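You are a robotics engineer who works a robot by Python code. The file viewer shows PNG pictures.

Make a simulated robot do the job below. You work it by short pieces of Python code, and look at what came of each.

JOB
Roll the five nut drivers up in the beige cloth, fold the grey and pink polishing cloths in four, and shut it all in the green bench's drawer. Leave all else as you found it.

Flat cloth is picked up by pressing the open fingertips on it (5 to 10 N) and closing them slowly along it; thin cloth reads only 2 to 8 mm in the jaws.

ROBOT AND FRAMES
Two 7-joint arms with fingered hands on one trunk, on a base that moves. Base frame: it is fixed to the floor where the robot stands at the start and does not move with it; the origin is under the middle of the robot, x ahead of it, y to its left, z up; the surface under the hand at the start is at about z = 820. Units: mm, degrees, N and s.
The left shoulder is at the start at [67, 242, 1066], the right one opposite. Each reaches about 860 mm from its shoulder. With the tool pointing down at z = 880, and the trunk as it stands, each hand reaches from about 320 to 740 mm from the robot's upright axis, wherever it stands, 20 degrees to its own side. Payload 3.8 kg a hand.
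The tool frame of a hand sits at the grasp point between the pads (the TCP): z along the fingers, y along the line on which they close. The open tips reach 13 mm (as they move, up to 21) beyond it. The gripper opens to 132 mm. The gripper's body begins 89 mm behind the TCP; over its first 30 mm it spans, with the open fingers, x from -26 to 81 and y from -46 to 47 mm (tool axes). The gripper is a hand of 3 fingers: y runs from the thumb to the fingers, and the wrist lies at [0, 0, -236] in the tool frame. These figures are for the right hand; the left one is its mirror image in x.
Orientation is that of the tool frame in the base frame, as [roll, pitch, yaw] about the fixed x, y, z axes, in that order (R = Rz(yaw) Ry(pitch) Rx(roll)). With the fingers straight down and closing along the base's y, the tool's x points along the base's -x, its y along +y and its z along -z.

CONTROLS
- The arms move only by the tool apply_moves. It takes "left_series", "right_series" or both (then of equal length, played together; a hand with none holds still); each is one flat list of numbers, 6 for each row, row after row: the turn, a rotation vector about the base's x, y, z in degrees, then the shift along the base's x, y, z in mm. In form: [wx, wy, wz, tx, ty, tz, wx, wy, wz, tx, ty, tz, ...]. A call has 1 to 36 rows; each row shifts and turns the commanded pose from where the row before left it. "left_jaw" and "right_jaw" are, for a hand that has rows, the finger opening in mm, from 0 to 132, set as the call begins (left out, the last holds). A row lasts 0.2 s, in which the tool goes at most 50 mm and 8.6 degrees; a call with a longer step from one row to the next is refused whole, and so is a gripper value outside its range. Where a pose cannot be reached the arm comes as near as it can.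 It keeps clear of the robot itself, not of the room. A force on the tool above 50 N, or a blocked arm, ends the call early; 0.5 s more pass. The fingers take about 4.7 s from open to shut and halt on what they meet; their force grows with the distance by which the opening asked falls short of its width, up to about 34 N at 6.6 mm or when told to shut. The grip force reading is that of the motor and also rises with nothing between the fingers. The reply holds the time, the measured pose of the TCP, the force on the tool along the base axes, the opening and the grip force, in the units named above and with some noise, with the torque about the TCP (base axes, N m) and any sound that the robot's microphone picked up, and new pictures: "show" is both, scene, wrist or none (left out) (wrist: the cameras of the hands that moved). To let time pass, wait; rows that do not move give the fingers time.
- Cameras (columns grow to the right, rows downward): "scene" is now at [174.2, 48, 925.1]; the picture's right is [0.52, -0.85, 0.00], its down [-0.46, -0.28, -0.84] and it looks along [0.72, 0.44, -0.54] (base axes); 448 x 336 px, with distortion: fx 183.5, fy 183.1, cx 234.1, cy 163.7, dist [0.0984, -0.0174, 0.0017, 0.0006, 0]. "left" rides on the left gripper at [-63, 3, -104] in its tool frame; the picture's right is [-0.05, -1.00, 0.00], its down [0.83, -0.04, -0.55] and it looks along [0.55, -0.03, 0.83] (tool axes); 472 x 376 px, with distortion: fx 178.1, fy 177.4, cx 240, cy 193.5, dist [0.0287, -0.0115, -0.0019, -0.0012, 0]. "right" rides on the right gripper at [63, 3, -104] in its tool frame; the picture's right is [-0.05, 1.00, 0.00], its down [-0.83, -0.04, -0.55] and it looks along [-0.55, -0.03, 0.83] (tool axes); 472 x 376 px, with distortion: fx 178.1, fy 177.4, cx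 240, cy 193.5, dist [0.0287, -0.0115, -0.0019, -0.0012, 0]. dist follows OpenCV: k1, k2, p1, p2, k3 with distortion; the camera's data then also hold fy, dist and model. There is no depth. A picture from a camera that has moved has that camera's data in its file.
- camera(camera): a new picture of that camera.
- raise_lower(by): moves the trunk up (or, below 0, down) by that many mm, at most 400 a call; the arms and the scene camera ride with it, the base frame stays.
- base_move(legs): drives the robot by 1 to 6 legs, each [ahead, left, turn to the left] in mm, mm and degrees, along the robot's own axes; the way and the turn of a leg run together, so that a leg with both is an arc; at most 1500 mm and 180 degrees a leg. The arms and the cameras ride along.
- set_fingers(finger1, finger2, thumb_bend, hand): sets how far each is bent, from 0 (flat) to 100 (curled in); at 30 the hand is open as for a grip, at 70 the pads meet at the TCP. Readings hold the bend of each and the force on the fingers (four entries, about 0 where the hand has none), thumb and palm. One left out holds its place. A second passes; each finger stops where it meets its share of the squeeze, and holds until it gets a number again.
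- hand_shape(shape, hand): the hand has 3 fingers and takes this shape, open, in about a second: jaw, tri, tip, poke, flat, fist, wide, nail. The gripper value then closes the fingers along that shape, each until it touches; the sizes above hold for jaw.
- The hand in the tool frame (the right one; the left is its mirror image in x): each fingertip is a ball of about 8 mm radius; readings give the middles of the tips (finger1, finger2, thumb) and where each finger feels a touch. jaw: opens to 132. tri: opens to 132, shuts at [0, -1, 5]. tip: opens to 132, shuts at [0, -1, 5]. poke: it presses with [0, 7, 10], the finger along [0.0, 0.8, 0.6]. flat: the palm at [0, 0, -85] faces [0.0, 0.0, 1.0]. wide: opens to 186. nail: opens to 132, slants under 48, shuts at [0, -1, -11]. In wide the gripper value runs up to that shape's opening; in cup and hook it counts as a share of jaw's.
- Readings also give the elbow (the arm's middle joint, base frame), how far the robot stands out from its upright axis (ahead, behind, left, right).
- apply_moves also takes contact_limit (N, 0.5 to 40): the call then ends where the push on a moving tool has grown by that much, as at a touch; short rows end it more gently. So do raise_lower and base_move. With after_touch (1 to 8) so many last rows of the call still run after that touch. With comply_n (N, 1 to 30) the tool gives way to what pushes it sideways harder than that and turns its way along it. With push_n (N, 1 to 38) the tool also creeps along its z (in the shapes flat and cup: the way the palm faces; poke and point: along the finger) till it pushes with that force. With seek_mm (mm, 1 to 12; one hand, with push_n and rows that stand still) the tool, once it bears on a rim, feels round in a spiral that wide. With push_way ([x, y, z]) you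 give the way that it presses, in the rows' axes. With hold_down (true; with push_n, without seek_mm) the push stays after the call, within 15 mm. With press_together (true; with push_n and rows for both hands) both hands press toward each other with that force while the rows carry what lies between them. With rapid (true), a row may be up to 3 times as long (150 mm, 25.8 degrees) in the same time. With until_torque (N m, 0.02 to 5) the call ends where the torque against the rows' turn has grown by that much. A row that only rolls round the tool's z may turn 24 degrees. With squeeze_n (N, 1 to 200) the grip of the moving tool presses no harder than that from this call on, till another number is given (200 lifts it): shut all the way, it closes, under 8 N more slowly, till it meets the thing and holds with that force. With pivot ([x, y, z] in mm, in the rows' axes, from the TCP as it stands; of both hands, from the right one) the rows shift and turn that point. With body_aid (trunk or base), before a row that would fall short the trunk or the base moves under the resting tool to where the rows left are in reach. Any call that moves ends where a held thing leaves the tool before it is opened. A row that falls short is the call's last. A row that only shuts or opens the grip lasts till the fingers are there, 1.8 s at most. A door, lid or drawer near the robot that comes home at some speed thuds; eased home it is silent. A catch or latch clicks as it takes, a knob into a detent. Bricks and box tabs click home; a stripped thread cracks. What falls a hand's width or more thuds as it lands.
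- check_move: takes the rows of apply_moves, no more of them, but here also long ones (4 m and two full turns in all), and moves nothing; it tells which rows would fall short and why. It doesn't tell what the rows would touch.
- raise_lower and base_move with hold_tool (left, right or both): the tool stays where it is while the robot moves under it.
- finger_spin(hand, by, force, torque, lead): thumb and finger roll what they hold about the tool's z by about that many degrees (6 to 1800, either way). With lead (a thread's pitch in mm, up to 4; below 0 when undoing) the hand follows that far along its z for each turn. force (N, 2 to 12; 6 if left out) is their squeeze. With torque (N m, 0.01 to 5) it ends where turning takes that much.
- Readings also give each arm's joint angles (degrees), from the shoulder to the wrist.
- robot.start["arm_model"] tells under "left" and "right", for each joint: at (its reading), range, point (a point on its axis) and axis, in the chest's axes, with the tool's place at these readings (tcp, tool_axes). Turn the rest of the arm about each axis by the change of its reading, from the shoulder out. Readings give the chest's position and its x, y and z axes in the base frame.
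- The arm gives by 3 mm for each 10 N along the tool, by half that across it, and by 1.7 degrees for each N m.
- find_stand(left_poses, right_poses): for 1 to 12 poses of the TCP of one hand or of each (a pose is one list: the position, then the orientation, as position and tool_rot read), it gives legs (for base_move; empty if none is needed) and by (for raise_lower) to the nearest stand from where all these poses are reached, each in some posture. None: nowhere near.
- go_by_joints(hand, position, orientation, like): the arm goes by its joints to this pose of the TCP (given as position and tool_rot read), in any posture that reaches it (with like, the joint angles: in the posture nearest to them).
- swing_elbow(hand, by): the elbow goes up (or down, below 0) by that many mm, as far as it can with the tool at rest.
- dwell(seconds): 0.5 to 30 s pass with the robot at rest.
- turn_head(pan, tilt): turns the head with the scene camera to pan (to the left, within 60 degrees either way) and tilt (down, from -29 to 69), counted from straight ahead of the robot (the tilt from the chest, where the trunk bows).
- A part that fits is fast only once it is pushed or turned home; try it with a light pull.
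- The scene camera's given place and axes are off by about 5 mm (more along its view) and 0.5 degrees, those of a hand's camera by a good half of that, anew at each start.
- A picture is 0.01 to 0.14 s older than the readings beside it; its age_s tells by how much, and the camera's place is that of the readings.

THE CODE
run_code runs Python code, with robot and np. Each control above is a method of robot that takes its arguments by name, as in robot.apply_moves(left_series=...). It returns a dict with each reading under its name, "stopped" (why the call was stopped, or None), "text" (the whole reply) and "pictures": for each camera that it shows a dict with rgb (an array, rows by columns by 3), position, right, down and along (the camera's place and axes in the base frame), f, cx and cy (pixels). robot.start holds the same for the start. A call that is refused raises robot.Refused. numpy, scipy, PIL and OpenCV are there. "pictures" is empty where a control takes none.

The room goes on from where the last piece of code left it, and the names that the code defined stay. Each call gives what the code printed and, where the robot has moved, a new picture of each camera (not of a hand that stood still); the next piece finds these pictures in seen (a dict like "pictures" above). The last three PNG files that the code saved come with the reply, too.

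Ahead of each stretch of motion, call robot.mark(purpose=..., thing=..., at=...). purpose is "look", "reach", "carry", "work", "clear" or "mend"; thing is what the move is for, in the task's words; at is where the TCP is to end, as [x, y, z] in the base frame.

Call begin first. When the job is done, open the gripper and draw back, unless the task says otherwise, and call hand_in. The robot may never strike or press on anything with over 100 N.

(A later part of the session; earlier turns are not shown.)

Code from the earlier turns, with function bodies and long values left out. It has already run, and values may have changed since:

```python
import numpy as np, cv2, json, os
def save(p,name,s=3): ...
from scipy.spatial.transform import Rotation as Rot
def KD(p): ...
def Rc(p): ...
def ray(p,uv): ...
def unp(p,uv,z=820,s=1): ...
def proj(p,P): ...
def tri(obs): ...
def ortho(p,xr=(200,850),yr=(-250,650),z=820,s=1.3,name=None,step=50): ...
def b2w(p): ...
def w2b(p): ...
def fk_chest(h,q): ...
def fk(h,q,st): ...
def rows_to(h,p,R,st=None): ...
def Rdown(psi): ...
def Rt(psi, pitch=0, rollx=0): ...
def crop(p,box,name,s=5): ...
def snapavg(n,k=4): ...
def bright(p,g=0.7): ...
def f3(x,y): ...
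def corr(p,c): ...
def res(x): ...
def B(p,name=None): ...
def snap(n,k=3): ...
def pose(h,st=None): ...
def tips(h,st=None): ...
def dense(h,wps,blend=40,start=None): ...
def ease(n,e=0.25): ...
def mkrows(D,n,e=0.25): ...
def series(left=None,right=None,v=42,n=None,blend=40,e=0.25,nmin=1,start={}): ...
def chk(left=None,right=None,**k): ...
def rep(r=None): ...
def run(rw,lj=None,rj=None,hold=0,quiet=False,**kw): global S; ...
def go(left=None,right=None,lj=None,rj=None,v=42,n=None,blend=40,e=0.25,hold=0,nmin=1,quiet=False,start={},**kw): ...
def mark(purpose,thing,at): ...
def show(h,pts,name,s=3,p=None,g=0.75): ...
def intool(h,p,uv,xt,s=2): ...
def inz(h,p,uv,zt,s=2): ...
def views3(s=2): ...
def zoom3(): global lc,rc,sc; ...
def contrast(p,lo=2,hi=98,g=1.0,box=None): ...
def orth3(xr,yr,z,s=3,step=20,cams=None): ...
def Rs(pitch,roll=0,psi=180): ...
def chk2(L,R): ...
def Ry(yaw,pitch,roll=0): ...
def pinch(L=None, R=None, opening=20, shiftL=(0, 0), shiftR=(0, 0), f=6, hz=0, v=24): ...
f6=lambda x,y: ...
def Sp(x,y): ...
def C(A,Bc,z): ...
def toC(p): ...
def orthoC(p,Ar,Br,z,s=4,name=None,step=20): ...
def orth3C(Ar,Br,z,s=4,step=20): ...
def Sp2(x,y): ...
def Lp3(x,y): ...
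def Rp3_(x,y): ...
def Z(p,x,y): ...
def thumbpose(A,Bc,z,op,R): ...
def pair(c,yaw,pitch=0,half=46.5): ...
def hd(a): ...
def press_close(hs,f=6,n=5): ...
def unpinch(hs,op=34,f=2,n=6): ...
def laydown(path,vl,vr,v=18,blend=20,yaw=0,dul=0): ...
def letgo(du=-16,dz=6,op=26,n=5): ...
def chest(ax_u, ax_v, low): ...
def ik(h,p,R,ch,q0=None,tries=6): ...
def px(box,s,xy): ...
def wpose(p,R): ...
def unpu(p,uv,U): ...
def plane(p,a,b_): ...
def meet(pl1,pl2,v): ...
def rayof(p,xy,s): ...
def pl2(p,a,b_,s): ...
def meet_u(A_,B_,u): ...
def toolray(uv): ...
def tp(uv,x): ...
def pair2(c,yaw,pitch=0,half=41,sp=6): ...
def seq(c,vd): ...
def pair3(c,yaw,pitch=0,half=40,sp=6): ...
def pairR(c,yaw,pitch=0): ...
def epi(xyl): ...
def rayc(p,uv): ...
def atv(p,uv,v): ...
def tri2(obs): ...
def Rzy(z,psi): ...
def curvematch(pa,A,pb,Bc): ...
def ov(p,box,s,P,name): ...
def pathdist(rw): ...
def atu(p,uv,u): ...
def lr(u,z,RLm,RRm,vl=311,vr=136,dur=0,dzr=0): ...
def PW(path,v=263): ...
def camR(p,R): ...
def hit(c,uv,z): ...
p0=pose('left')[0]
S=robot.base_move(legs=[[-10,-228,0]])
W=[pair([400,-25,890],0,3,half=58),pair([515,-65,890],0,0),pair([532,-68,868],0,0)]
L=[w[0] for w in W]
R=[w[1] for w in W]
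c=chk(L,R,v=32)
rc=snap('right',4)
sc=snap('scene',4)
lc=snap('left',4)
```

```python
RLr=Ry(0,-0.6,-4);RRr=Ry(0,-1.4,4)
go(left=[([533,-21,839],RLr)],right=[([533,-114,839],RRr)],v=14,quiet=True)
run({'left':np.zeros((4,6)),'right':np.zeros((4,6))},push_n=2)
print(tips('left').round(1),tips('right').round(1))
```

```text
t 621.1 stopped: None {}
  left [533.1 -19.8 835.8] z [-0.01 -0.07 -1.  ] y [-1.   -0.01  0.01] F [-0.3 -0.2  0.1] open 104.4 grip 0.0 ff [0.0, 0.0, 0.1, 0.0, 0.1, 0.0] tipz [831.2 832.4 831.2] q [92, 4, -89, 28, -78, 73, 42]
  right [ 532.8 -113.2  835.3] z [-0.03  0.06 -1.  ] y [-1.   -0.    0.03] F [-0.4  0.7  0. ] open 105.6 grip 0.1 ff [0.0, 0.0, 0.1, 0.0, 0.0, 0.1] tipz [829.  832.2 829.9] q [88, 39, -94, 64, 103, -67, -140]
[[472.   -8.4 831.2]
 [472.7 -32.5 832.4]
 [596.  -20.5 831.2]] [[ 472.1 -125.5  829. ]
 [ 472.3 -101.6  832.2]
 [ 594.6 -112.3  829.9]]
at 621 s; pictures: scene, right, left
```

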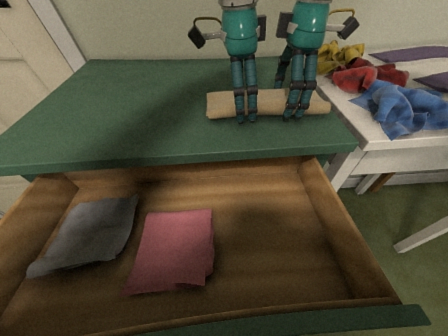

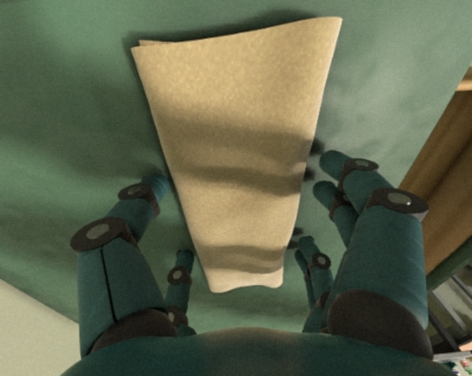

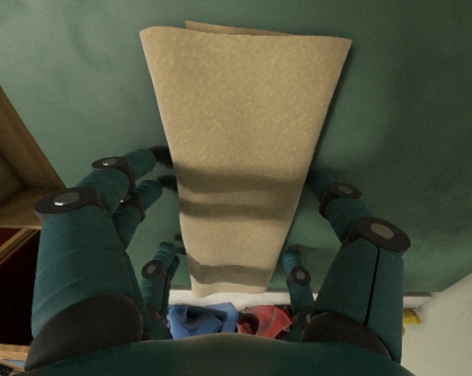

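```python
zl=np.zeros((12,6));zr=np.zeros((12,6));zl[0,5]=-3.2;zr[0,5]=-1.8
run({'left':zl,'right':zr},lj=6,rj=6,squeeze_n=10)
print(tips('left').round(1),tips('right').round(1))
rc=snap('right',3);sc=snap('scene',3);lc=snap('left',3)
save(contrast(lc,g=.9),'v_l.png',2); save(contrast(rc,g=.9),'v_r.png',2); crop(contrast(sc,box=(190,40,350,140)),(190,40,350,140),'c_s.png',s=6)
```

```text
t 623.6 stopped: None {}
  left [531.7 -20.3 834.5] z [-0.02 -0.07 -1.  ] y [-1.   -0.    0.02] F [-1.7 -0.9  5. ] open 38.4 grip 9.6 ff [0.2, 0.2, 0.1, 0.1, 0.0, 0.1] tipz [829.  829.7 830.1] q [92, 3, -88, 28, -78, 73, 41]
  right [ 532.8 -112.7  835.2] z [-0.02  0.07 -1.  ] y [-1.   -0.    0.02] F [-0.5  1.1  4. ] open 30.0 grip 4.8 ff [0.3, 0.0, 0.0, 0.1, 0.4, 0.1] tipz [828.6 831.2 830.5] q [88, 39, -94, 64, 103, -67, -140]
[[509.5  -8.4 829. ]
 [508.9 -32.9 829.7]
 [562.9 -19.7 830.1]] [[ 512.9 -123.4  828.6]
 [ 518.1 -100.7  831.2]
 [ 563.  -112.2  830.5]]
at 624 s; pictures: scene, right, left, v_l.png, v_r.png, c_s.png
```

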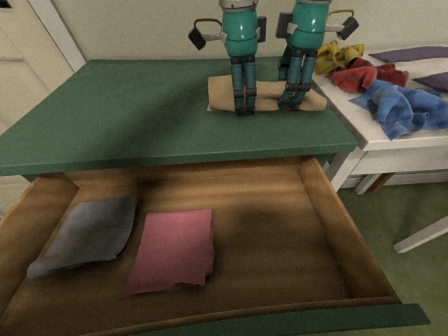

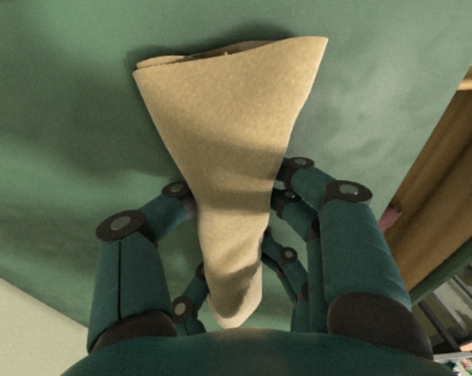

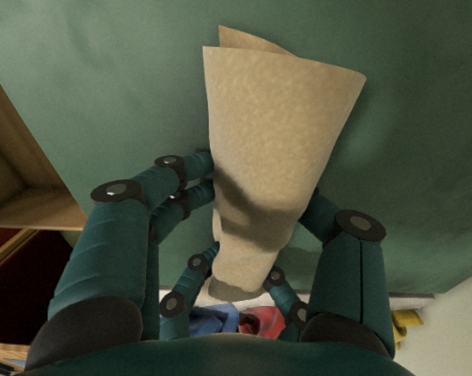

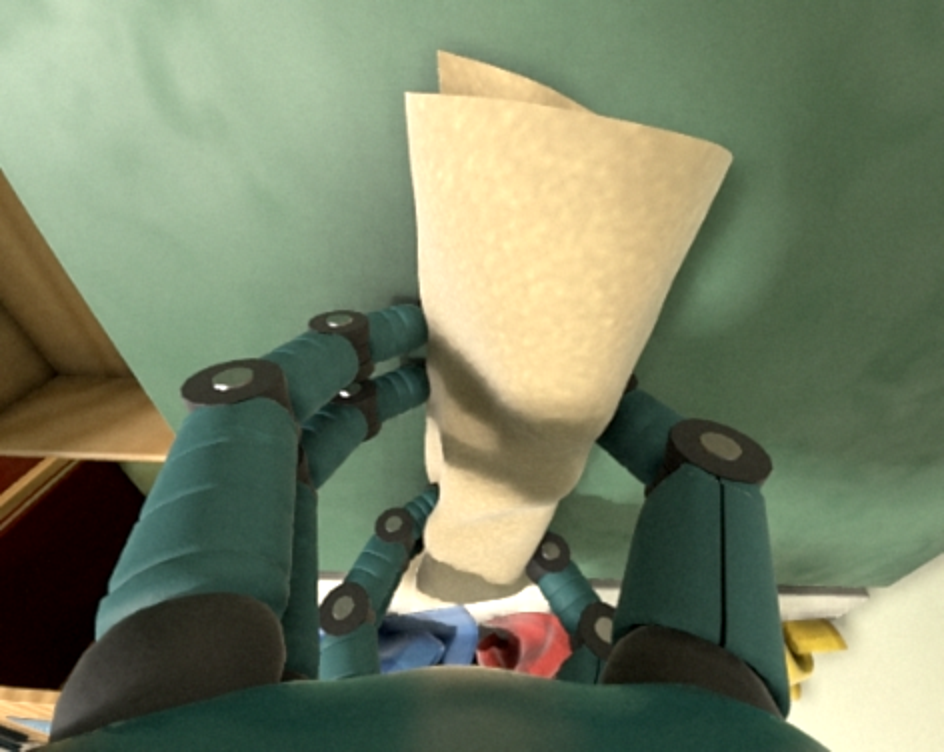

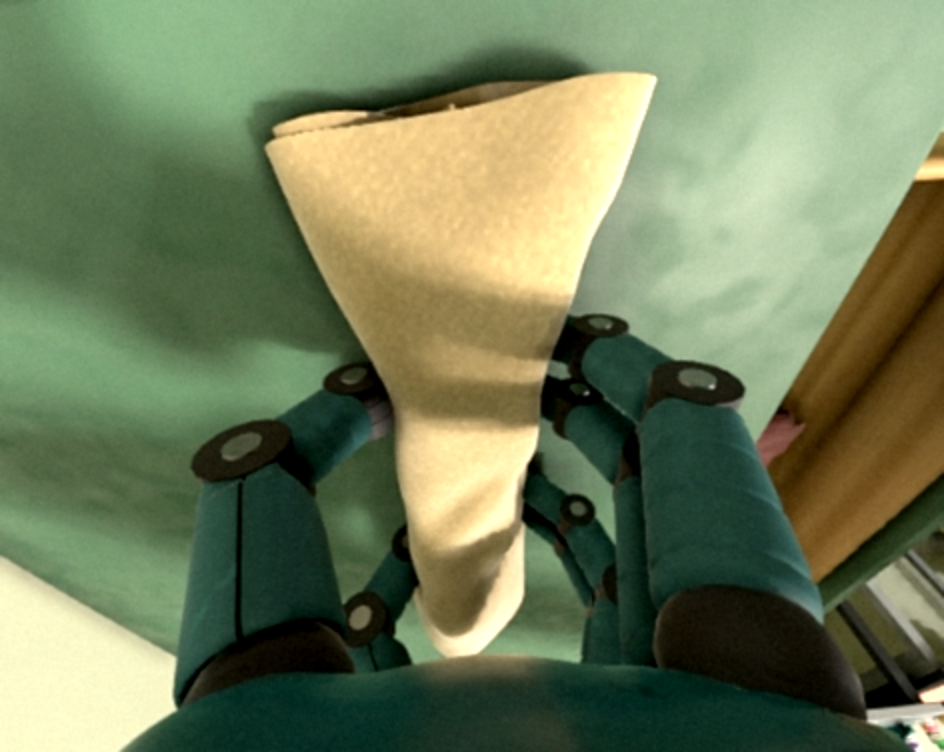

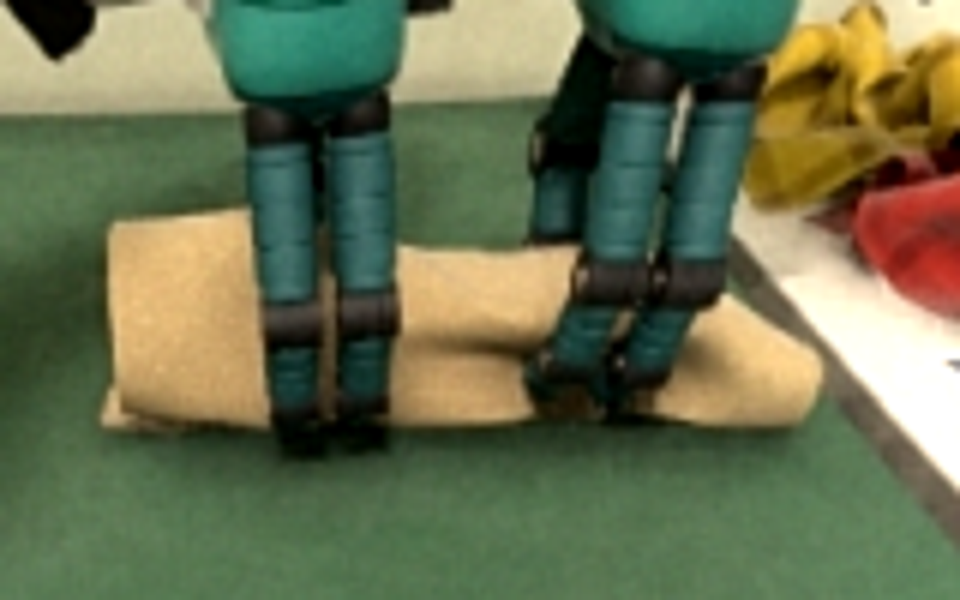

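```python
r=robot.camera(camera='scene')
print({k:r[k] for k in r if 'opening' in k or 'gripper_force' in k or k.endswith('_force') or 'touch' in k or 'bend' in k or k=='time'})
print(r['text'][:1800])
```

```text
{}
taken
at 624 s; pictures: none, as the robot has not moved
```

```python
mark('carry','beige cloth roll with the nut drivers',[322,-5,728])
zl=np.zeros((6,6));zr=np.zeros((6,6));zl[0,5]=2;zr[0,5]=1.5
run({'left':zl,'right':zr},lj=6,rj=6,squeeze_n=10)
print(tips('left').round(1),tips('right').round(1))
print({k:S[k] for k in S if 'touch' in k})
rc=snap('right',3);sc=snap('scene',3);lc=snap('left',3)
save(contrast(lc,g=.9),'v_l.png',2); save(contrast(rc,g=.9),'v_r.png',2); crop(contrast(sc,box=(190,40,350,140)),(190,40,350,140),'c_s.png',s=6)
```

```text
t 625.4 stopped: None {}
  left [532.2 -20.3 835.6] z [-0.01 -0.07 -1.  ] y [-1.   -0.    0.01] F [-1.4 -1.5  2.4] open 37.1 grip 10.0 ff [0.2, 0.1, 0.1, 0.0, 0.0, 0.0] tipz [830.2 830.7 831.2] q [92, 3, -89, 28, -78, 73, 42]
  right [ 532.8 -113.2  835.9] z [-0.02  0.06 -1.  ] y [-1.   -0.    0.02] F [-0.5  2.2  2. ] open 29.6 grip 4.5 ff [0.3, 0.1, 0.0, 0.1, 0.3, 0.0] tipz [829.4 832.5 830.7] q [88, 39, -94, 64, 103, -67, -140]
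[[511.6  -9.1 830.2]
 [509.3 -32.9 830.7]
 [563.3 -19.7 831.2]] [[ 513.  -123.9  829.4]
 [ 518.4 -101.6  832.5]
 [ 564.  -112.7  830.7]]
{}
at 625 s; pictures: scene, v_l.png, v_r.png, c_s.png
```

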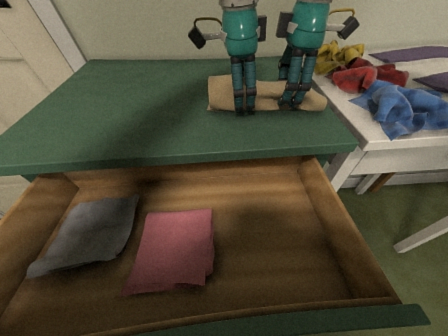

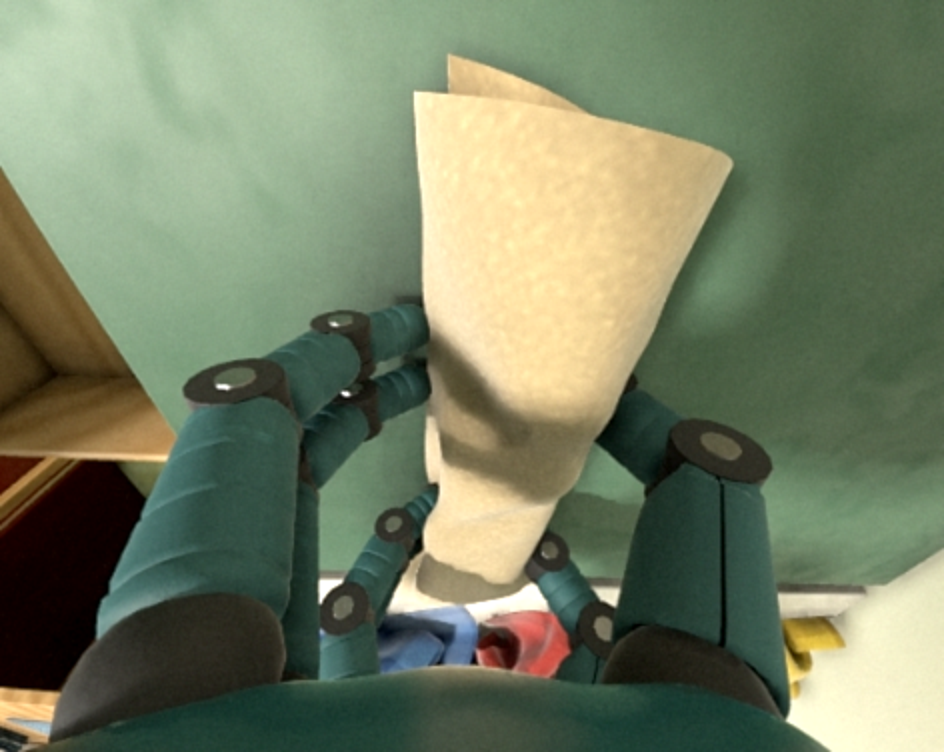

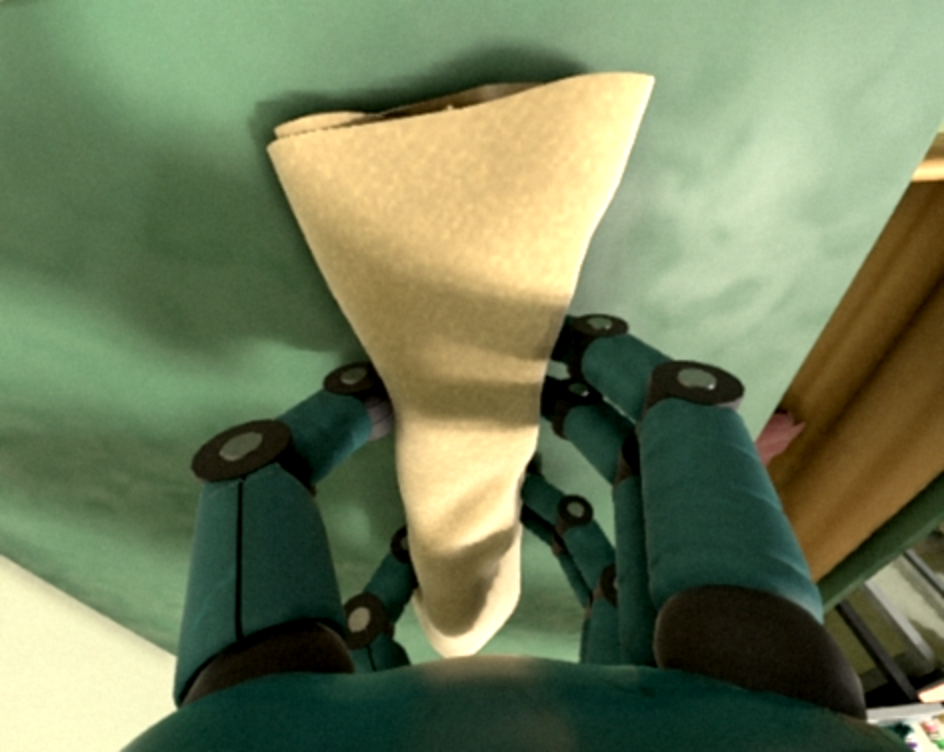

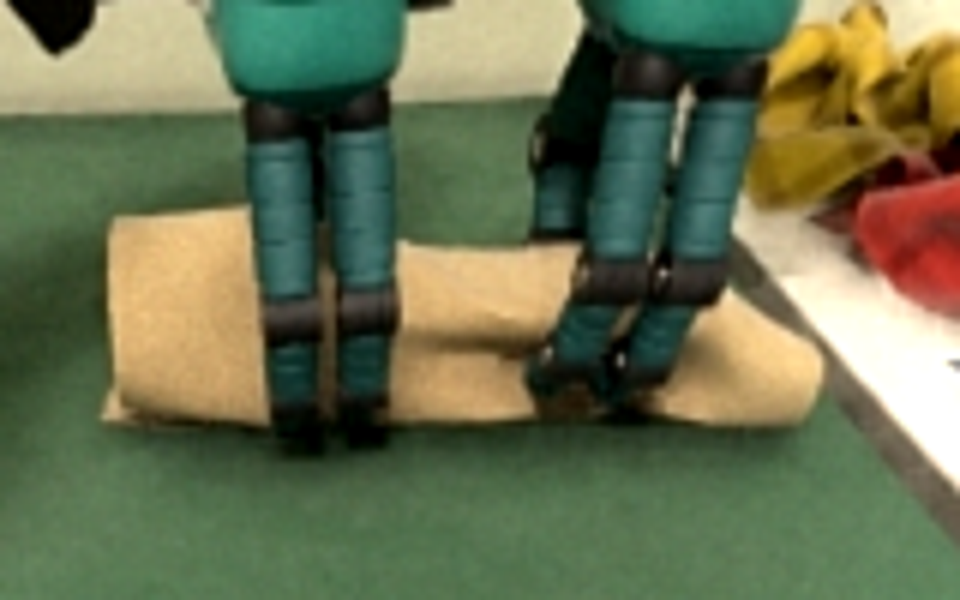

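```python
pL,RL=pose('left');pR,RR=pose('right')
go(left=[(pL+[0,0,28],RL)],right=[(pR+[0,0,28],RR)],v=8,hold=3)
rc=snap('right',3);sc=snap('scene',3);lc=snap('left',3)
save(contrast(lc,g=.9),'v_l.png',2); save(contrast(rc,g=.9),'v_r.png',2); crop(contrast(sc,box=(190,30,350,130)),(190,30,350,130),'c_s.png',s=6)
```

```text
t 628.2 stopped: None {}
  left [533.7 -19.7 861.8] z [-0.01 -0.08 -1.  ] y [-1.   -0.    0.01] F [-0.7 -0.8  0.1] open 19.5 grip 9.5 ff [0.4, 0.0, 0.1, 0.1, 0.0, 0.1] tipz [855.7 858.  858.1] q [94, 7, -88, 34, -78, 75, 44]
  right [ 533.3 -113.1  862.3] z [-0.03  0.06 -1.  ] y [-1.   -0.    0.03] F [-0.1  1.  -1.2] open 10.7 grip 9.7 ff [0.1, 0.1, 0.1, 0.1, 0.0, 0.0] tipz [858.4 860.2 859.6] q [90, 41, -93, 66, 104, -69, -139]
at 628 s; pictures: scene, right, left, v_l.png, v_r.png, c_s.png
```

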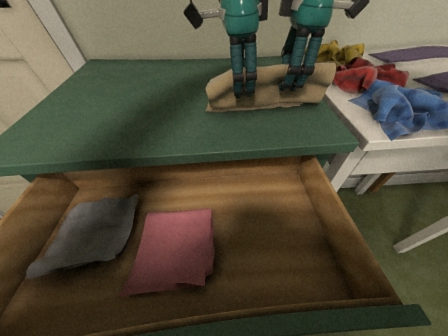

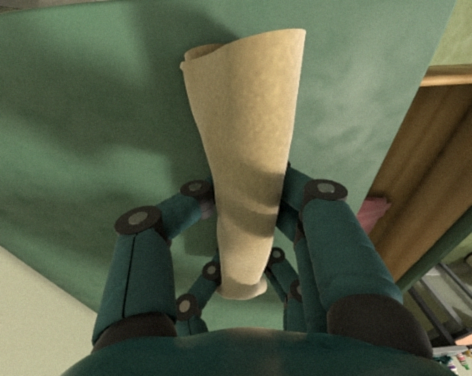

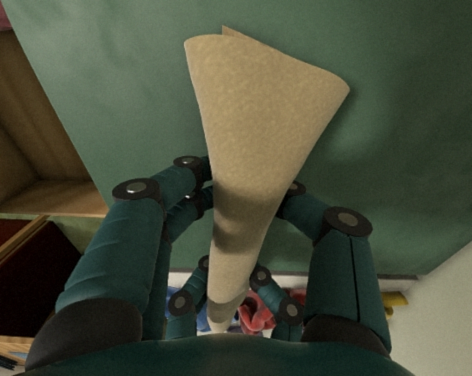

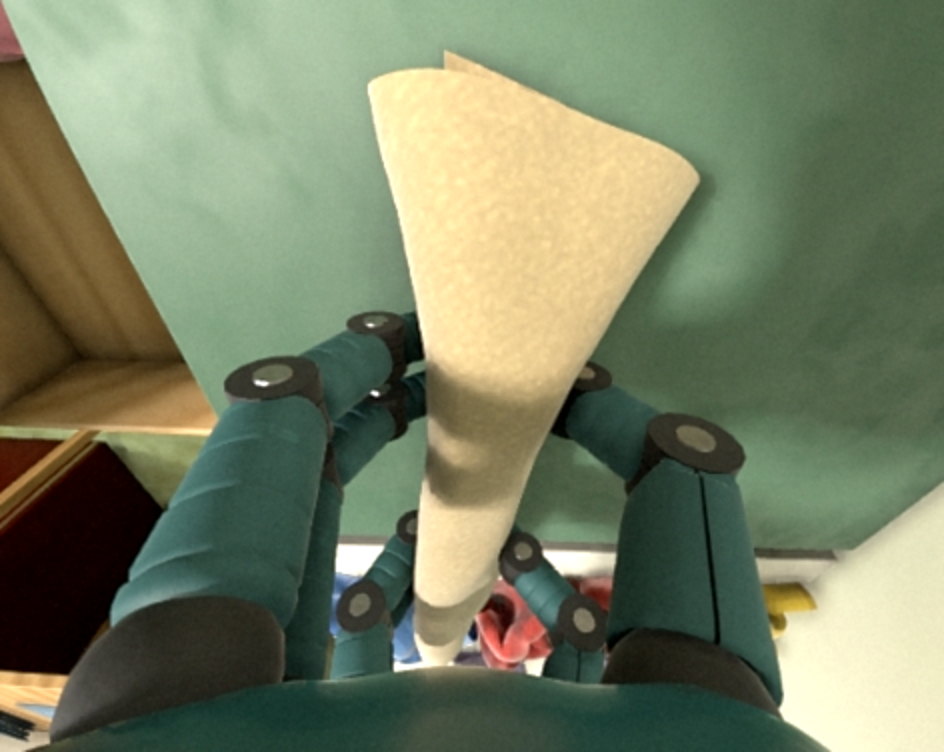

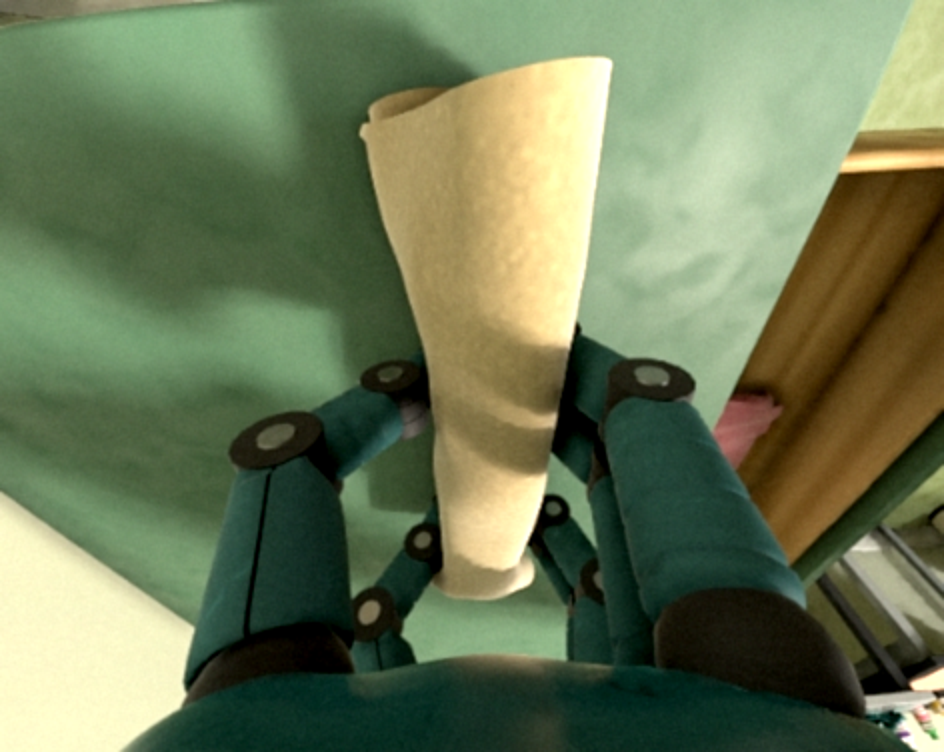

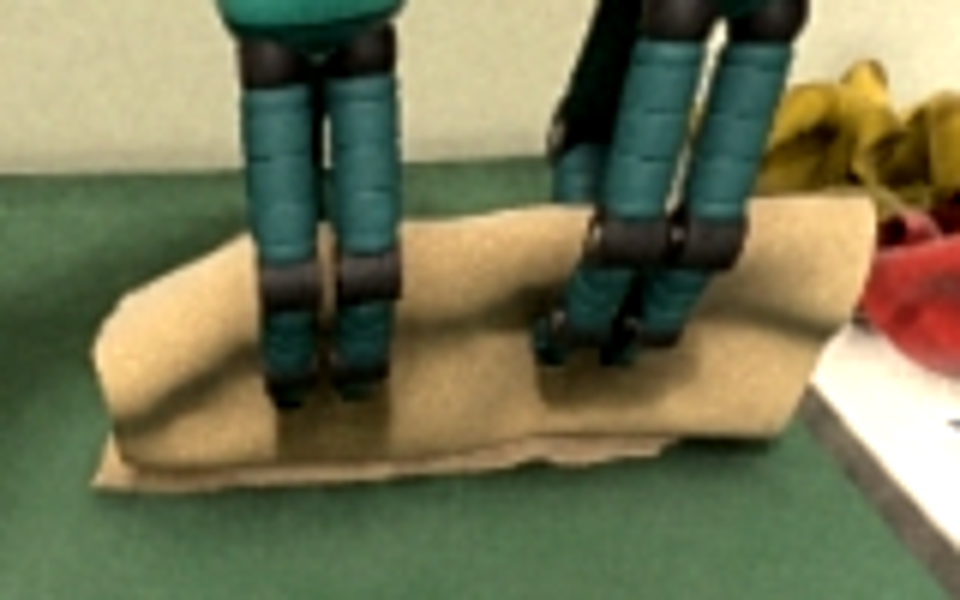

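```python
pL,RL=pose('left');pR,RR=pose('right')
go(left=[(pL+[-3,3,30],RL),(pL+[-25,14,62],RL)],right=[(pR+[-3,3,30],RR),(pR+[-25,14,62],RR)],v=12,hold=3)
rc=snap('right',3);sc=snap('scene',3);lc=snap('left',3)
save(contrast(lc,g=.9),'v_l.png',2); save(contrast(rc,g=.9),'v_r.png',2); crop(contrast(sc,box=(180,10,360,140)),(180,10,360,140),'c_s.png',s=6)
```

```text
t 631.1 stopped: None {}
  left [508.4  -6.5 922.9] z [-0.01 -0.07 -1.  ] y [-1.   -0.    0.01] F [-0.5 -0.4 -0.9] open 12.2 grip 10.0 ff [0.0, 0.2, 0.0, 0.1, 0.1, 0.1] tipz [918.  919.  919.8] q [99, 19, -87, 56, -77, 76, 56]
  right [507.6 -99.6 924. ] z [-0.02  0.06 -1.  ] y [-1.   -0.    0.02] F [-0.3  0.7 -1.2] open 9.5 grip 9.6 ff [0.1, 0.1, 0.0, 0.0, 0.1, 0.0] tipz [920.1 920.5 922. ] q [96, 46, -92, 77, 105, -73, -132]
at 632 s; pictures: scene, right, left, v_l.png, v_r.png, c_s.png
```

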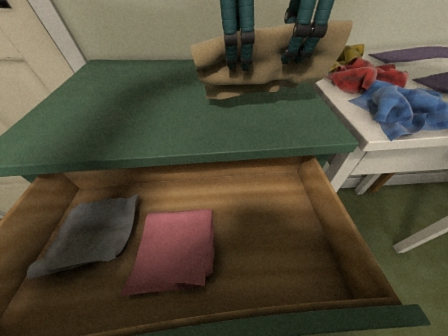

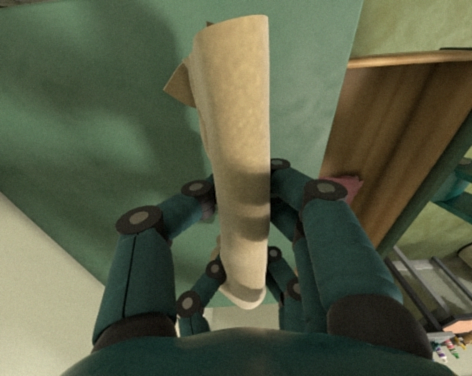

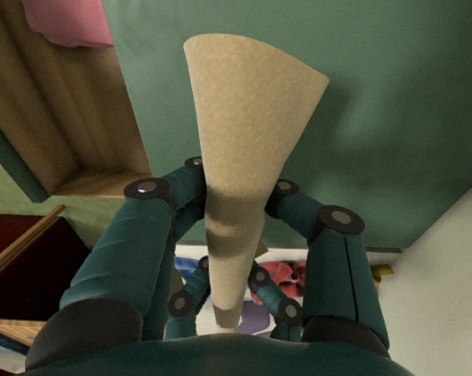

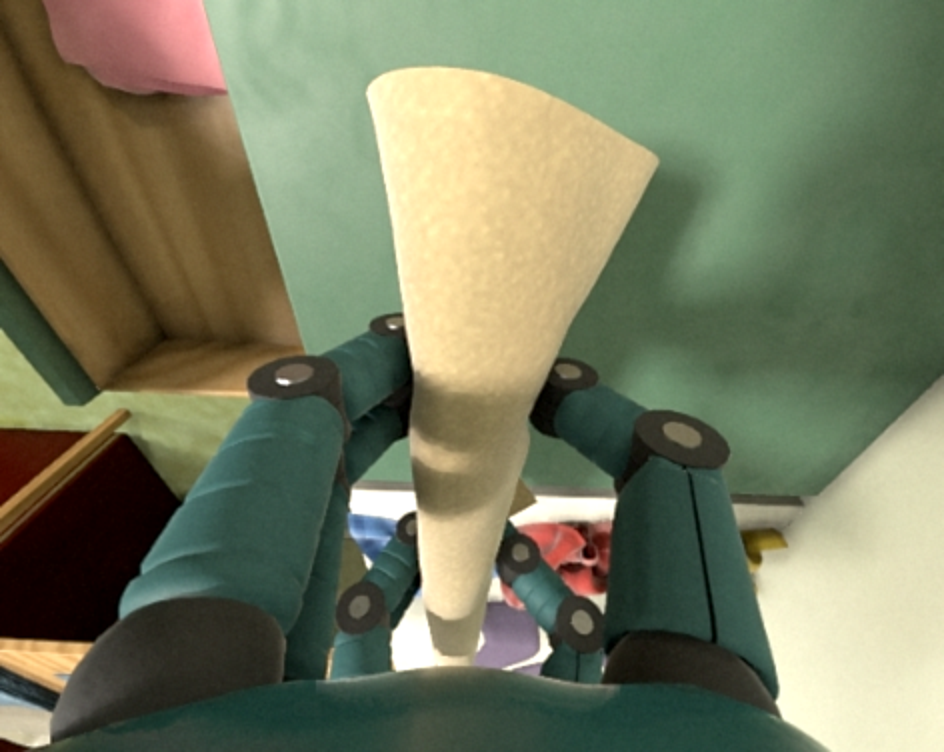

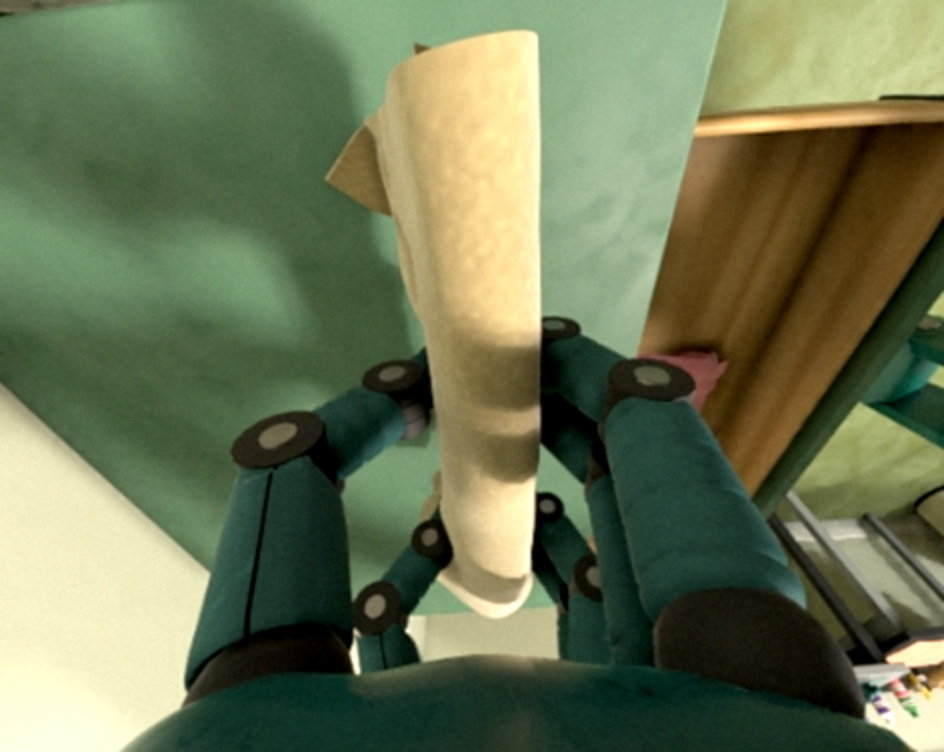

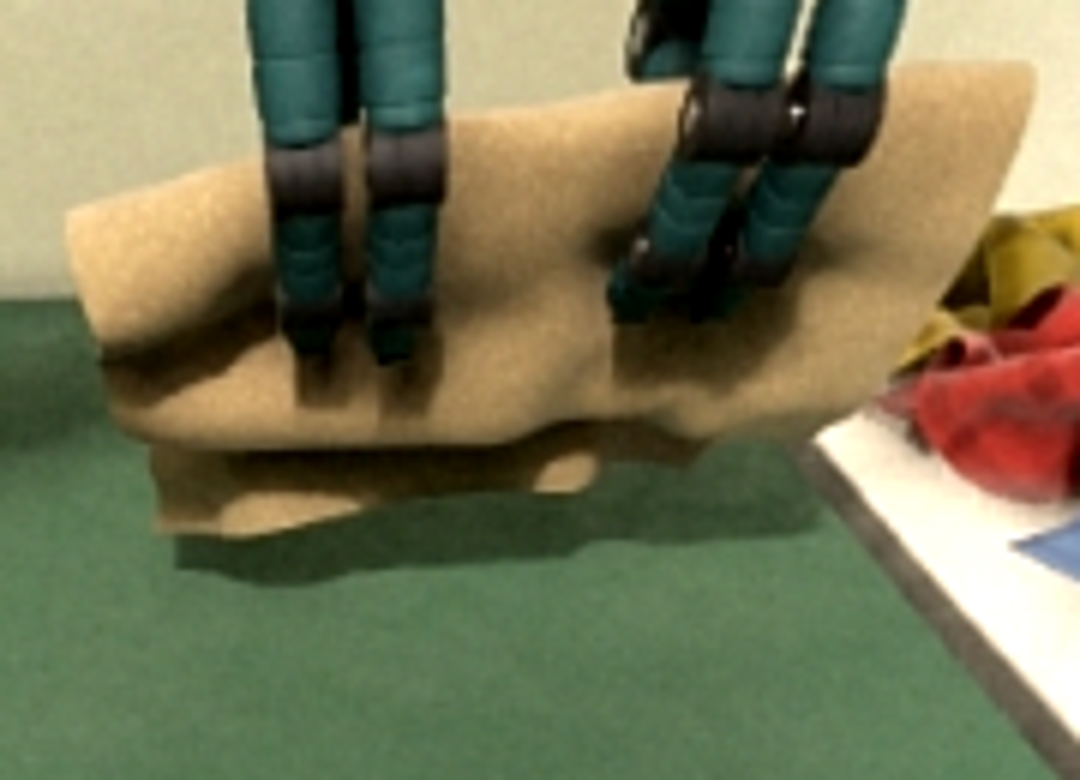

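```python
pL,RL=pose('left');pR,RR=pose('right');cR=(pL+pR)/2
rl=(pL-cR,RL);rr=(pR-cR,RR)
def PR(path):
    L=[];R=[]
    for u,v,z,p in path:
        M=Rot.from_euler('y',-p,degrees=True).as_matrix(); c=np.array([u,v,z],float)
        L.append((c+M@rl[0],M@rl[1]));R.append((c+M@rr[0],M@rr[1]))
    return L,R
pa=[(385,-18,922,-2),(280,-5,870,-10),(240,-5,796,-16)]
pb=[(243,-5,776,-16),(275,-5,762,-14),(303,-5,746,-9),(322,-5,731,-2)]
print(chk2(*PR(pa+pb))[0][:300])
L,R=PR(pa);c=chk(L,R,v=24);print(c[:300])
if c.startswith('every'):
    go(left=L,right=R,v=24)
    rc=snap('right',3);sc=snap('scene',3);lc=snap('left',3)
    save(contrast(lc,g=.8),'v_l.png',2); save(contrast(rc,g=.8),'v_r.png',2); save(contrast(sc,g=.8),'v_s.png',2)
```

```text
every row is in reach
every row is in reach
t 636.8 stopped: None {}
  left [241.   41.9 796.6] z [-0.28 -0.07 -0.96] y [-0.96 -0.01  0.28] F [-0.7 -0.4 -1. ] open 11.1 grip 10.5 ff [0.0, 0.3, 0.0, 0.0, 0.0, 0.1] tipz [793.5 794.8 788.6] q [86, 31, -98, 108, -88, 61, 91]
  right [240.5 -51.2 796.5] z [-0.3   0.07 -0.95] y [-0.95 -0.    0.3 ] F [-0.3  1.  -0.6] open 9.2 grip 10.2 ff [0.0, 0.0, 0.0, 0.0, 0.0, 0.0] tipz [793.5 794.1 790.4] q [86, 44, -103, 116, 93, -58, -97]
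at 637 s; pictures: scene, right, left, v_l.png, v_r.png, v_s.png
```

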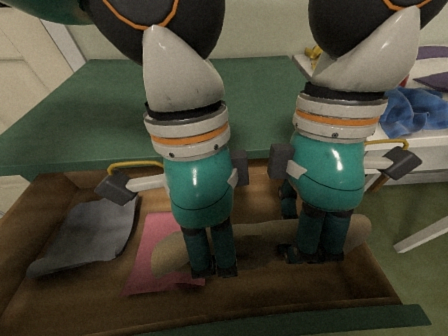

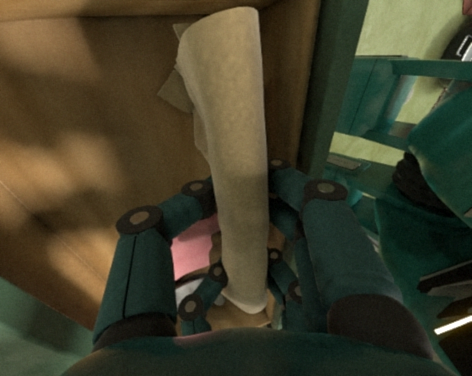

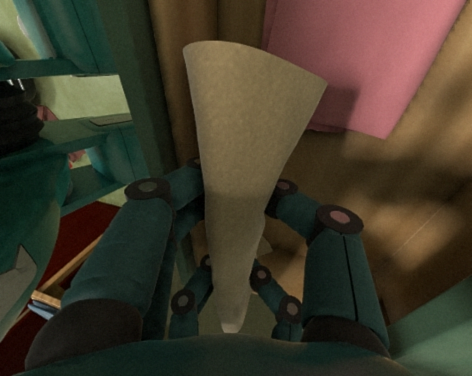

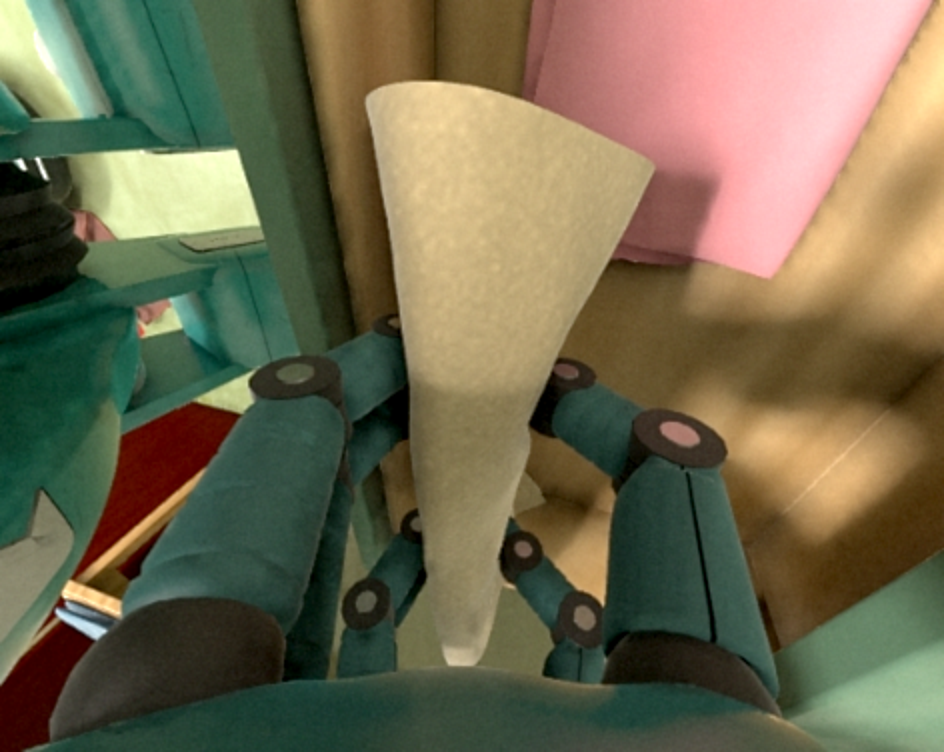

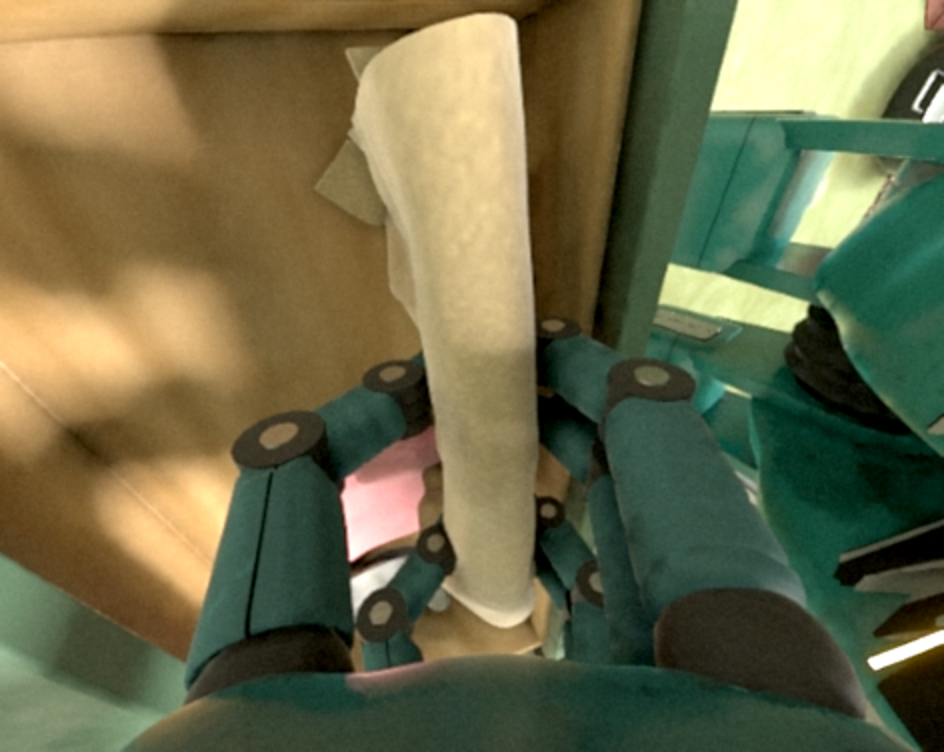

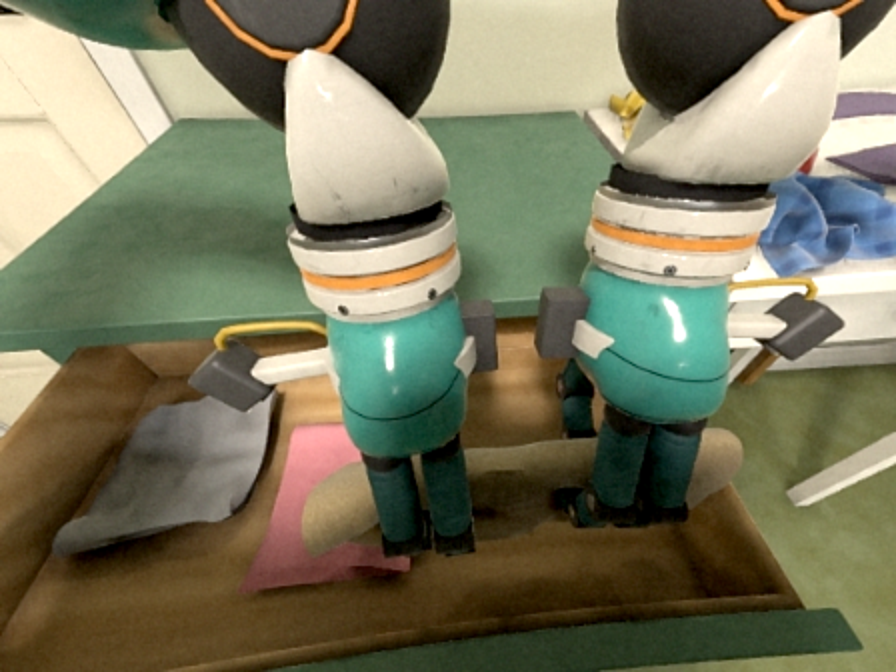

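```python
pb=[(256,-5,777,-16),(284,-5,763,-14),(308,-5,747,-9),(324,-5,733,-3)]
L,R=PR(pb);c=chk(L,R,v=12,blend=12);print(c[:300])
if c.startswith('every'):
    go(left=L,right=R,v=12,blend=12,hold=2)
    rc=snap('right',3);sc=snap('scene',3);lc=snap('left',3)
    save(contrast(lc,g=.8),'v_l.png',2); save(contrast(rc,g=.8),'v_r.png',2); save(contrast(sc,g=.8),'v_s.png',2)
```

```text
every row is in reach
t 640.1 stopped: None {}
  left [324.1  41.  732.5] z [-0.06 -0.07 -1.  ] y [-1.   -0.    0.06] F [ 0.1 -0.3 -0.7] open 9.0 grip 10.4 ff [0.0, 0.3, 0.0, 0.1, 0.0, 0.0] tipz [728.4 728.8 728.3] q [83, 27, -102, 95, -101, 56, 89]
  right [323.3 -51.6 734.1] z [-0.08  0.06 -0.99] y [-1.    0.    0.08] F [-1.3  0.7  0.7] open 9.2 grip 9.9 ff [0.1, 0.2, 0.1, 0.0, 0.0, 0.1] tipz [730.3 730.8 731.3] q [83, 40, -106, 104, 79, -52, -96]
at 642 s; pictures: scene, right, left, v_l.png, v_r.png, v_s.png
```

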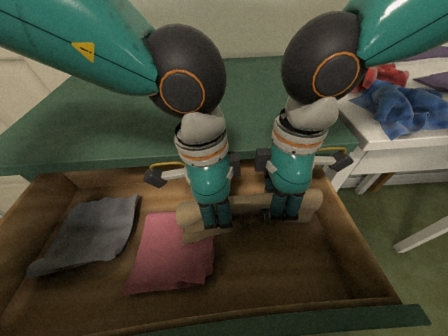

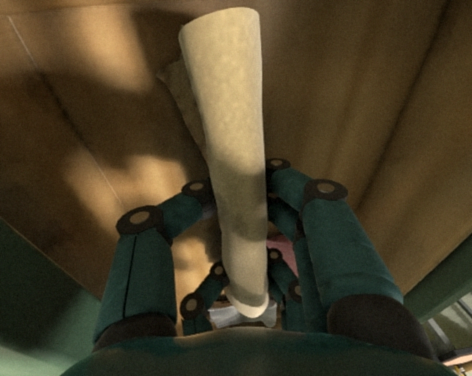

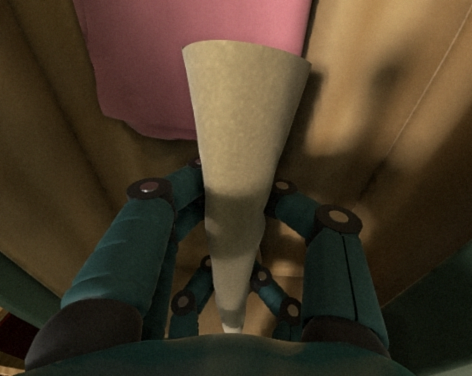

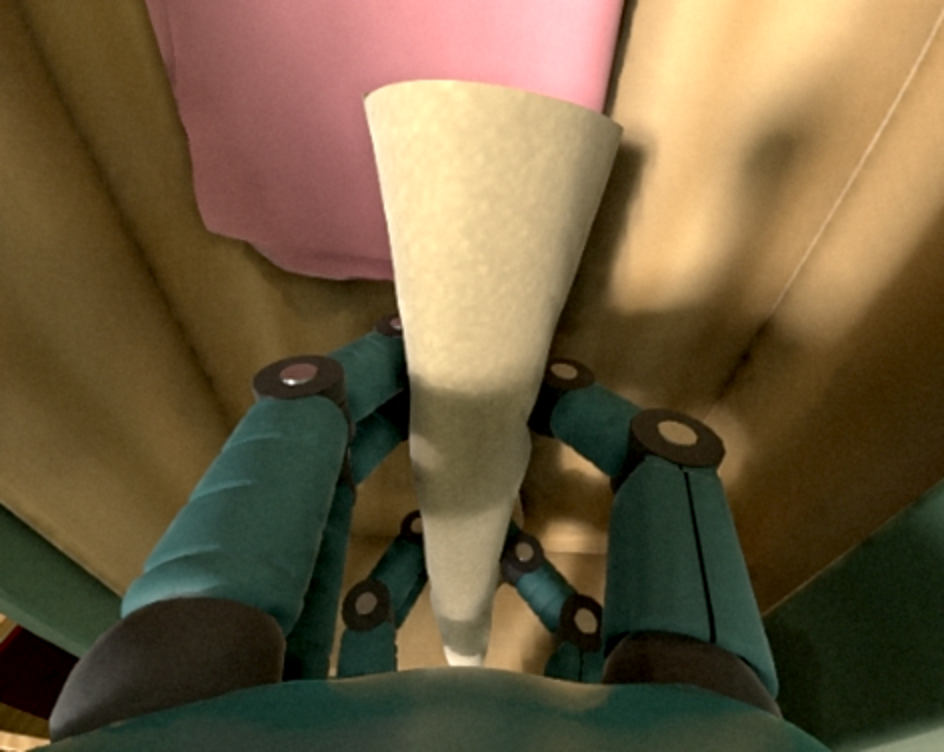

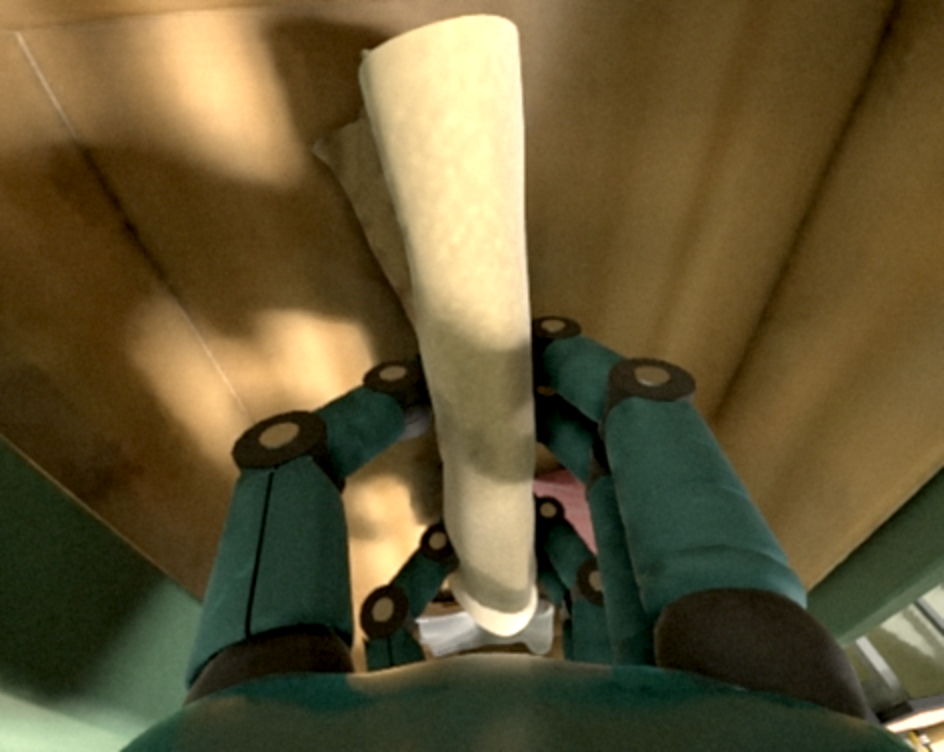

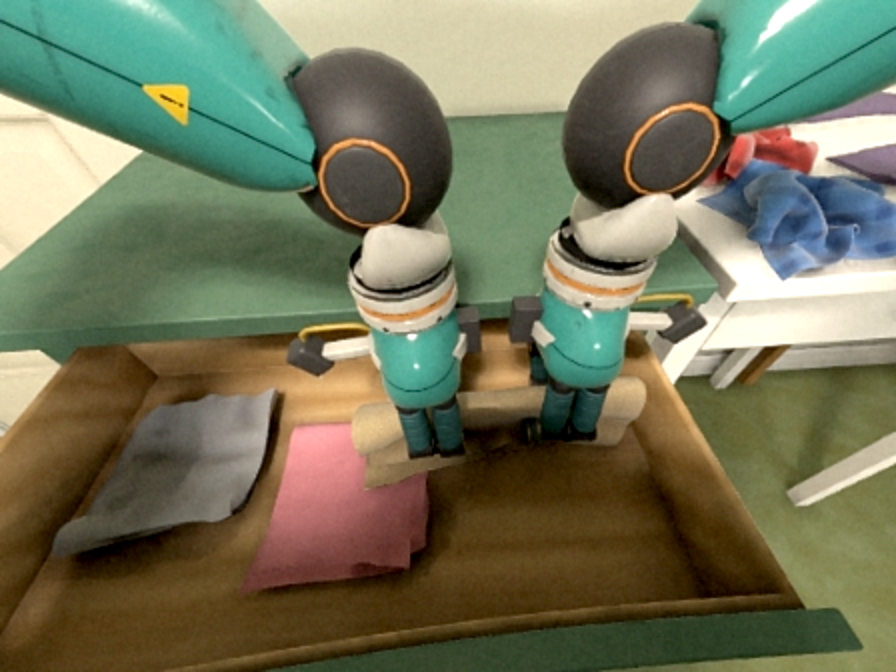

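```python
rc=snap('right',6);sc=snap('scene',6);lc=snap('left',4)
crop(contrast(sc,box=(165,175,335,255),g=.7),(165,175,335,255),'c_s.png',s=7)
crop(contrast(rc,box=(130,0,290,330),g=.7),(130,0,290,330),'c_r.png',s=3)
print(unp(rc,(157,75),700).round(0),unp(rc,(157,75),712).round(0),unp(rc,(205,155),700).round(0))
```

```text
[[ 370. -114.  700.]] [[ 366. -115.  712.]] [[350. -60. 700.]]
at 642 s; pictures: c_s.png, c_r.png
```

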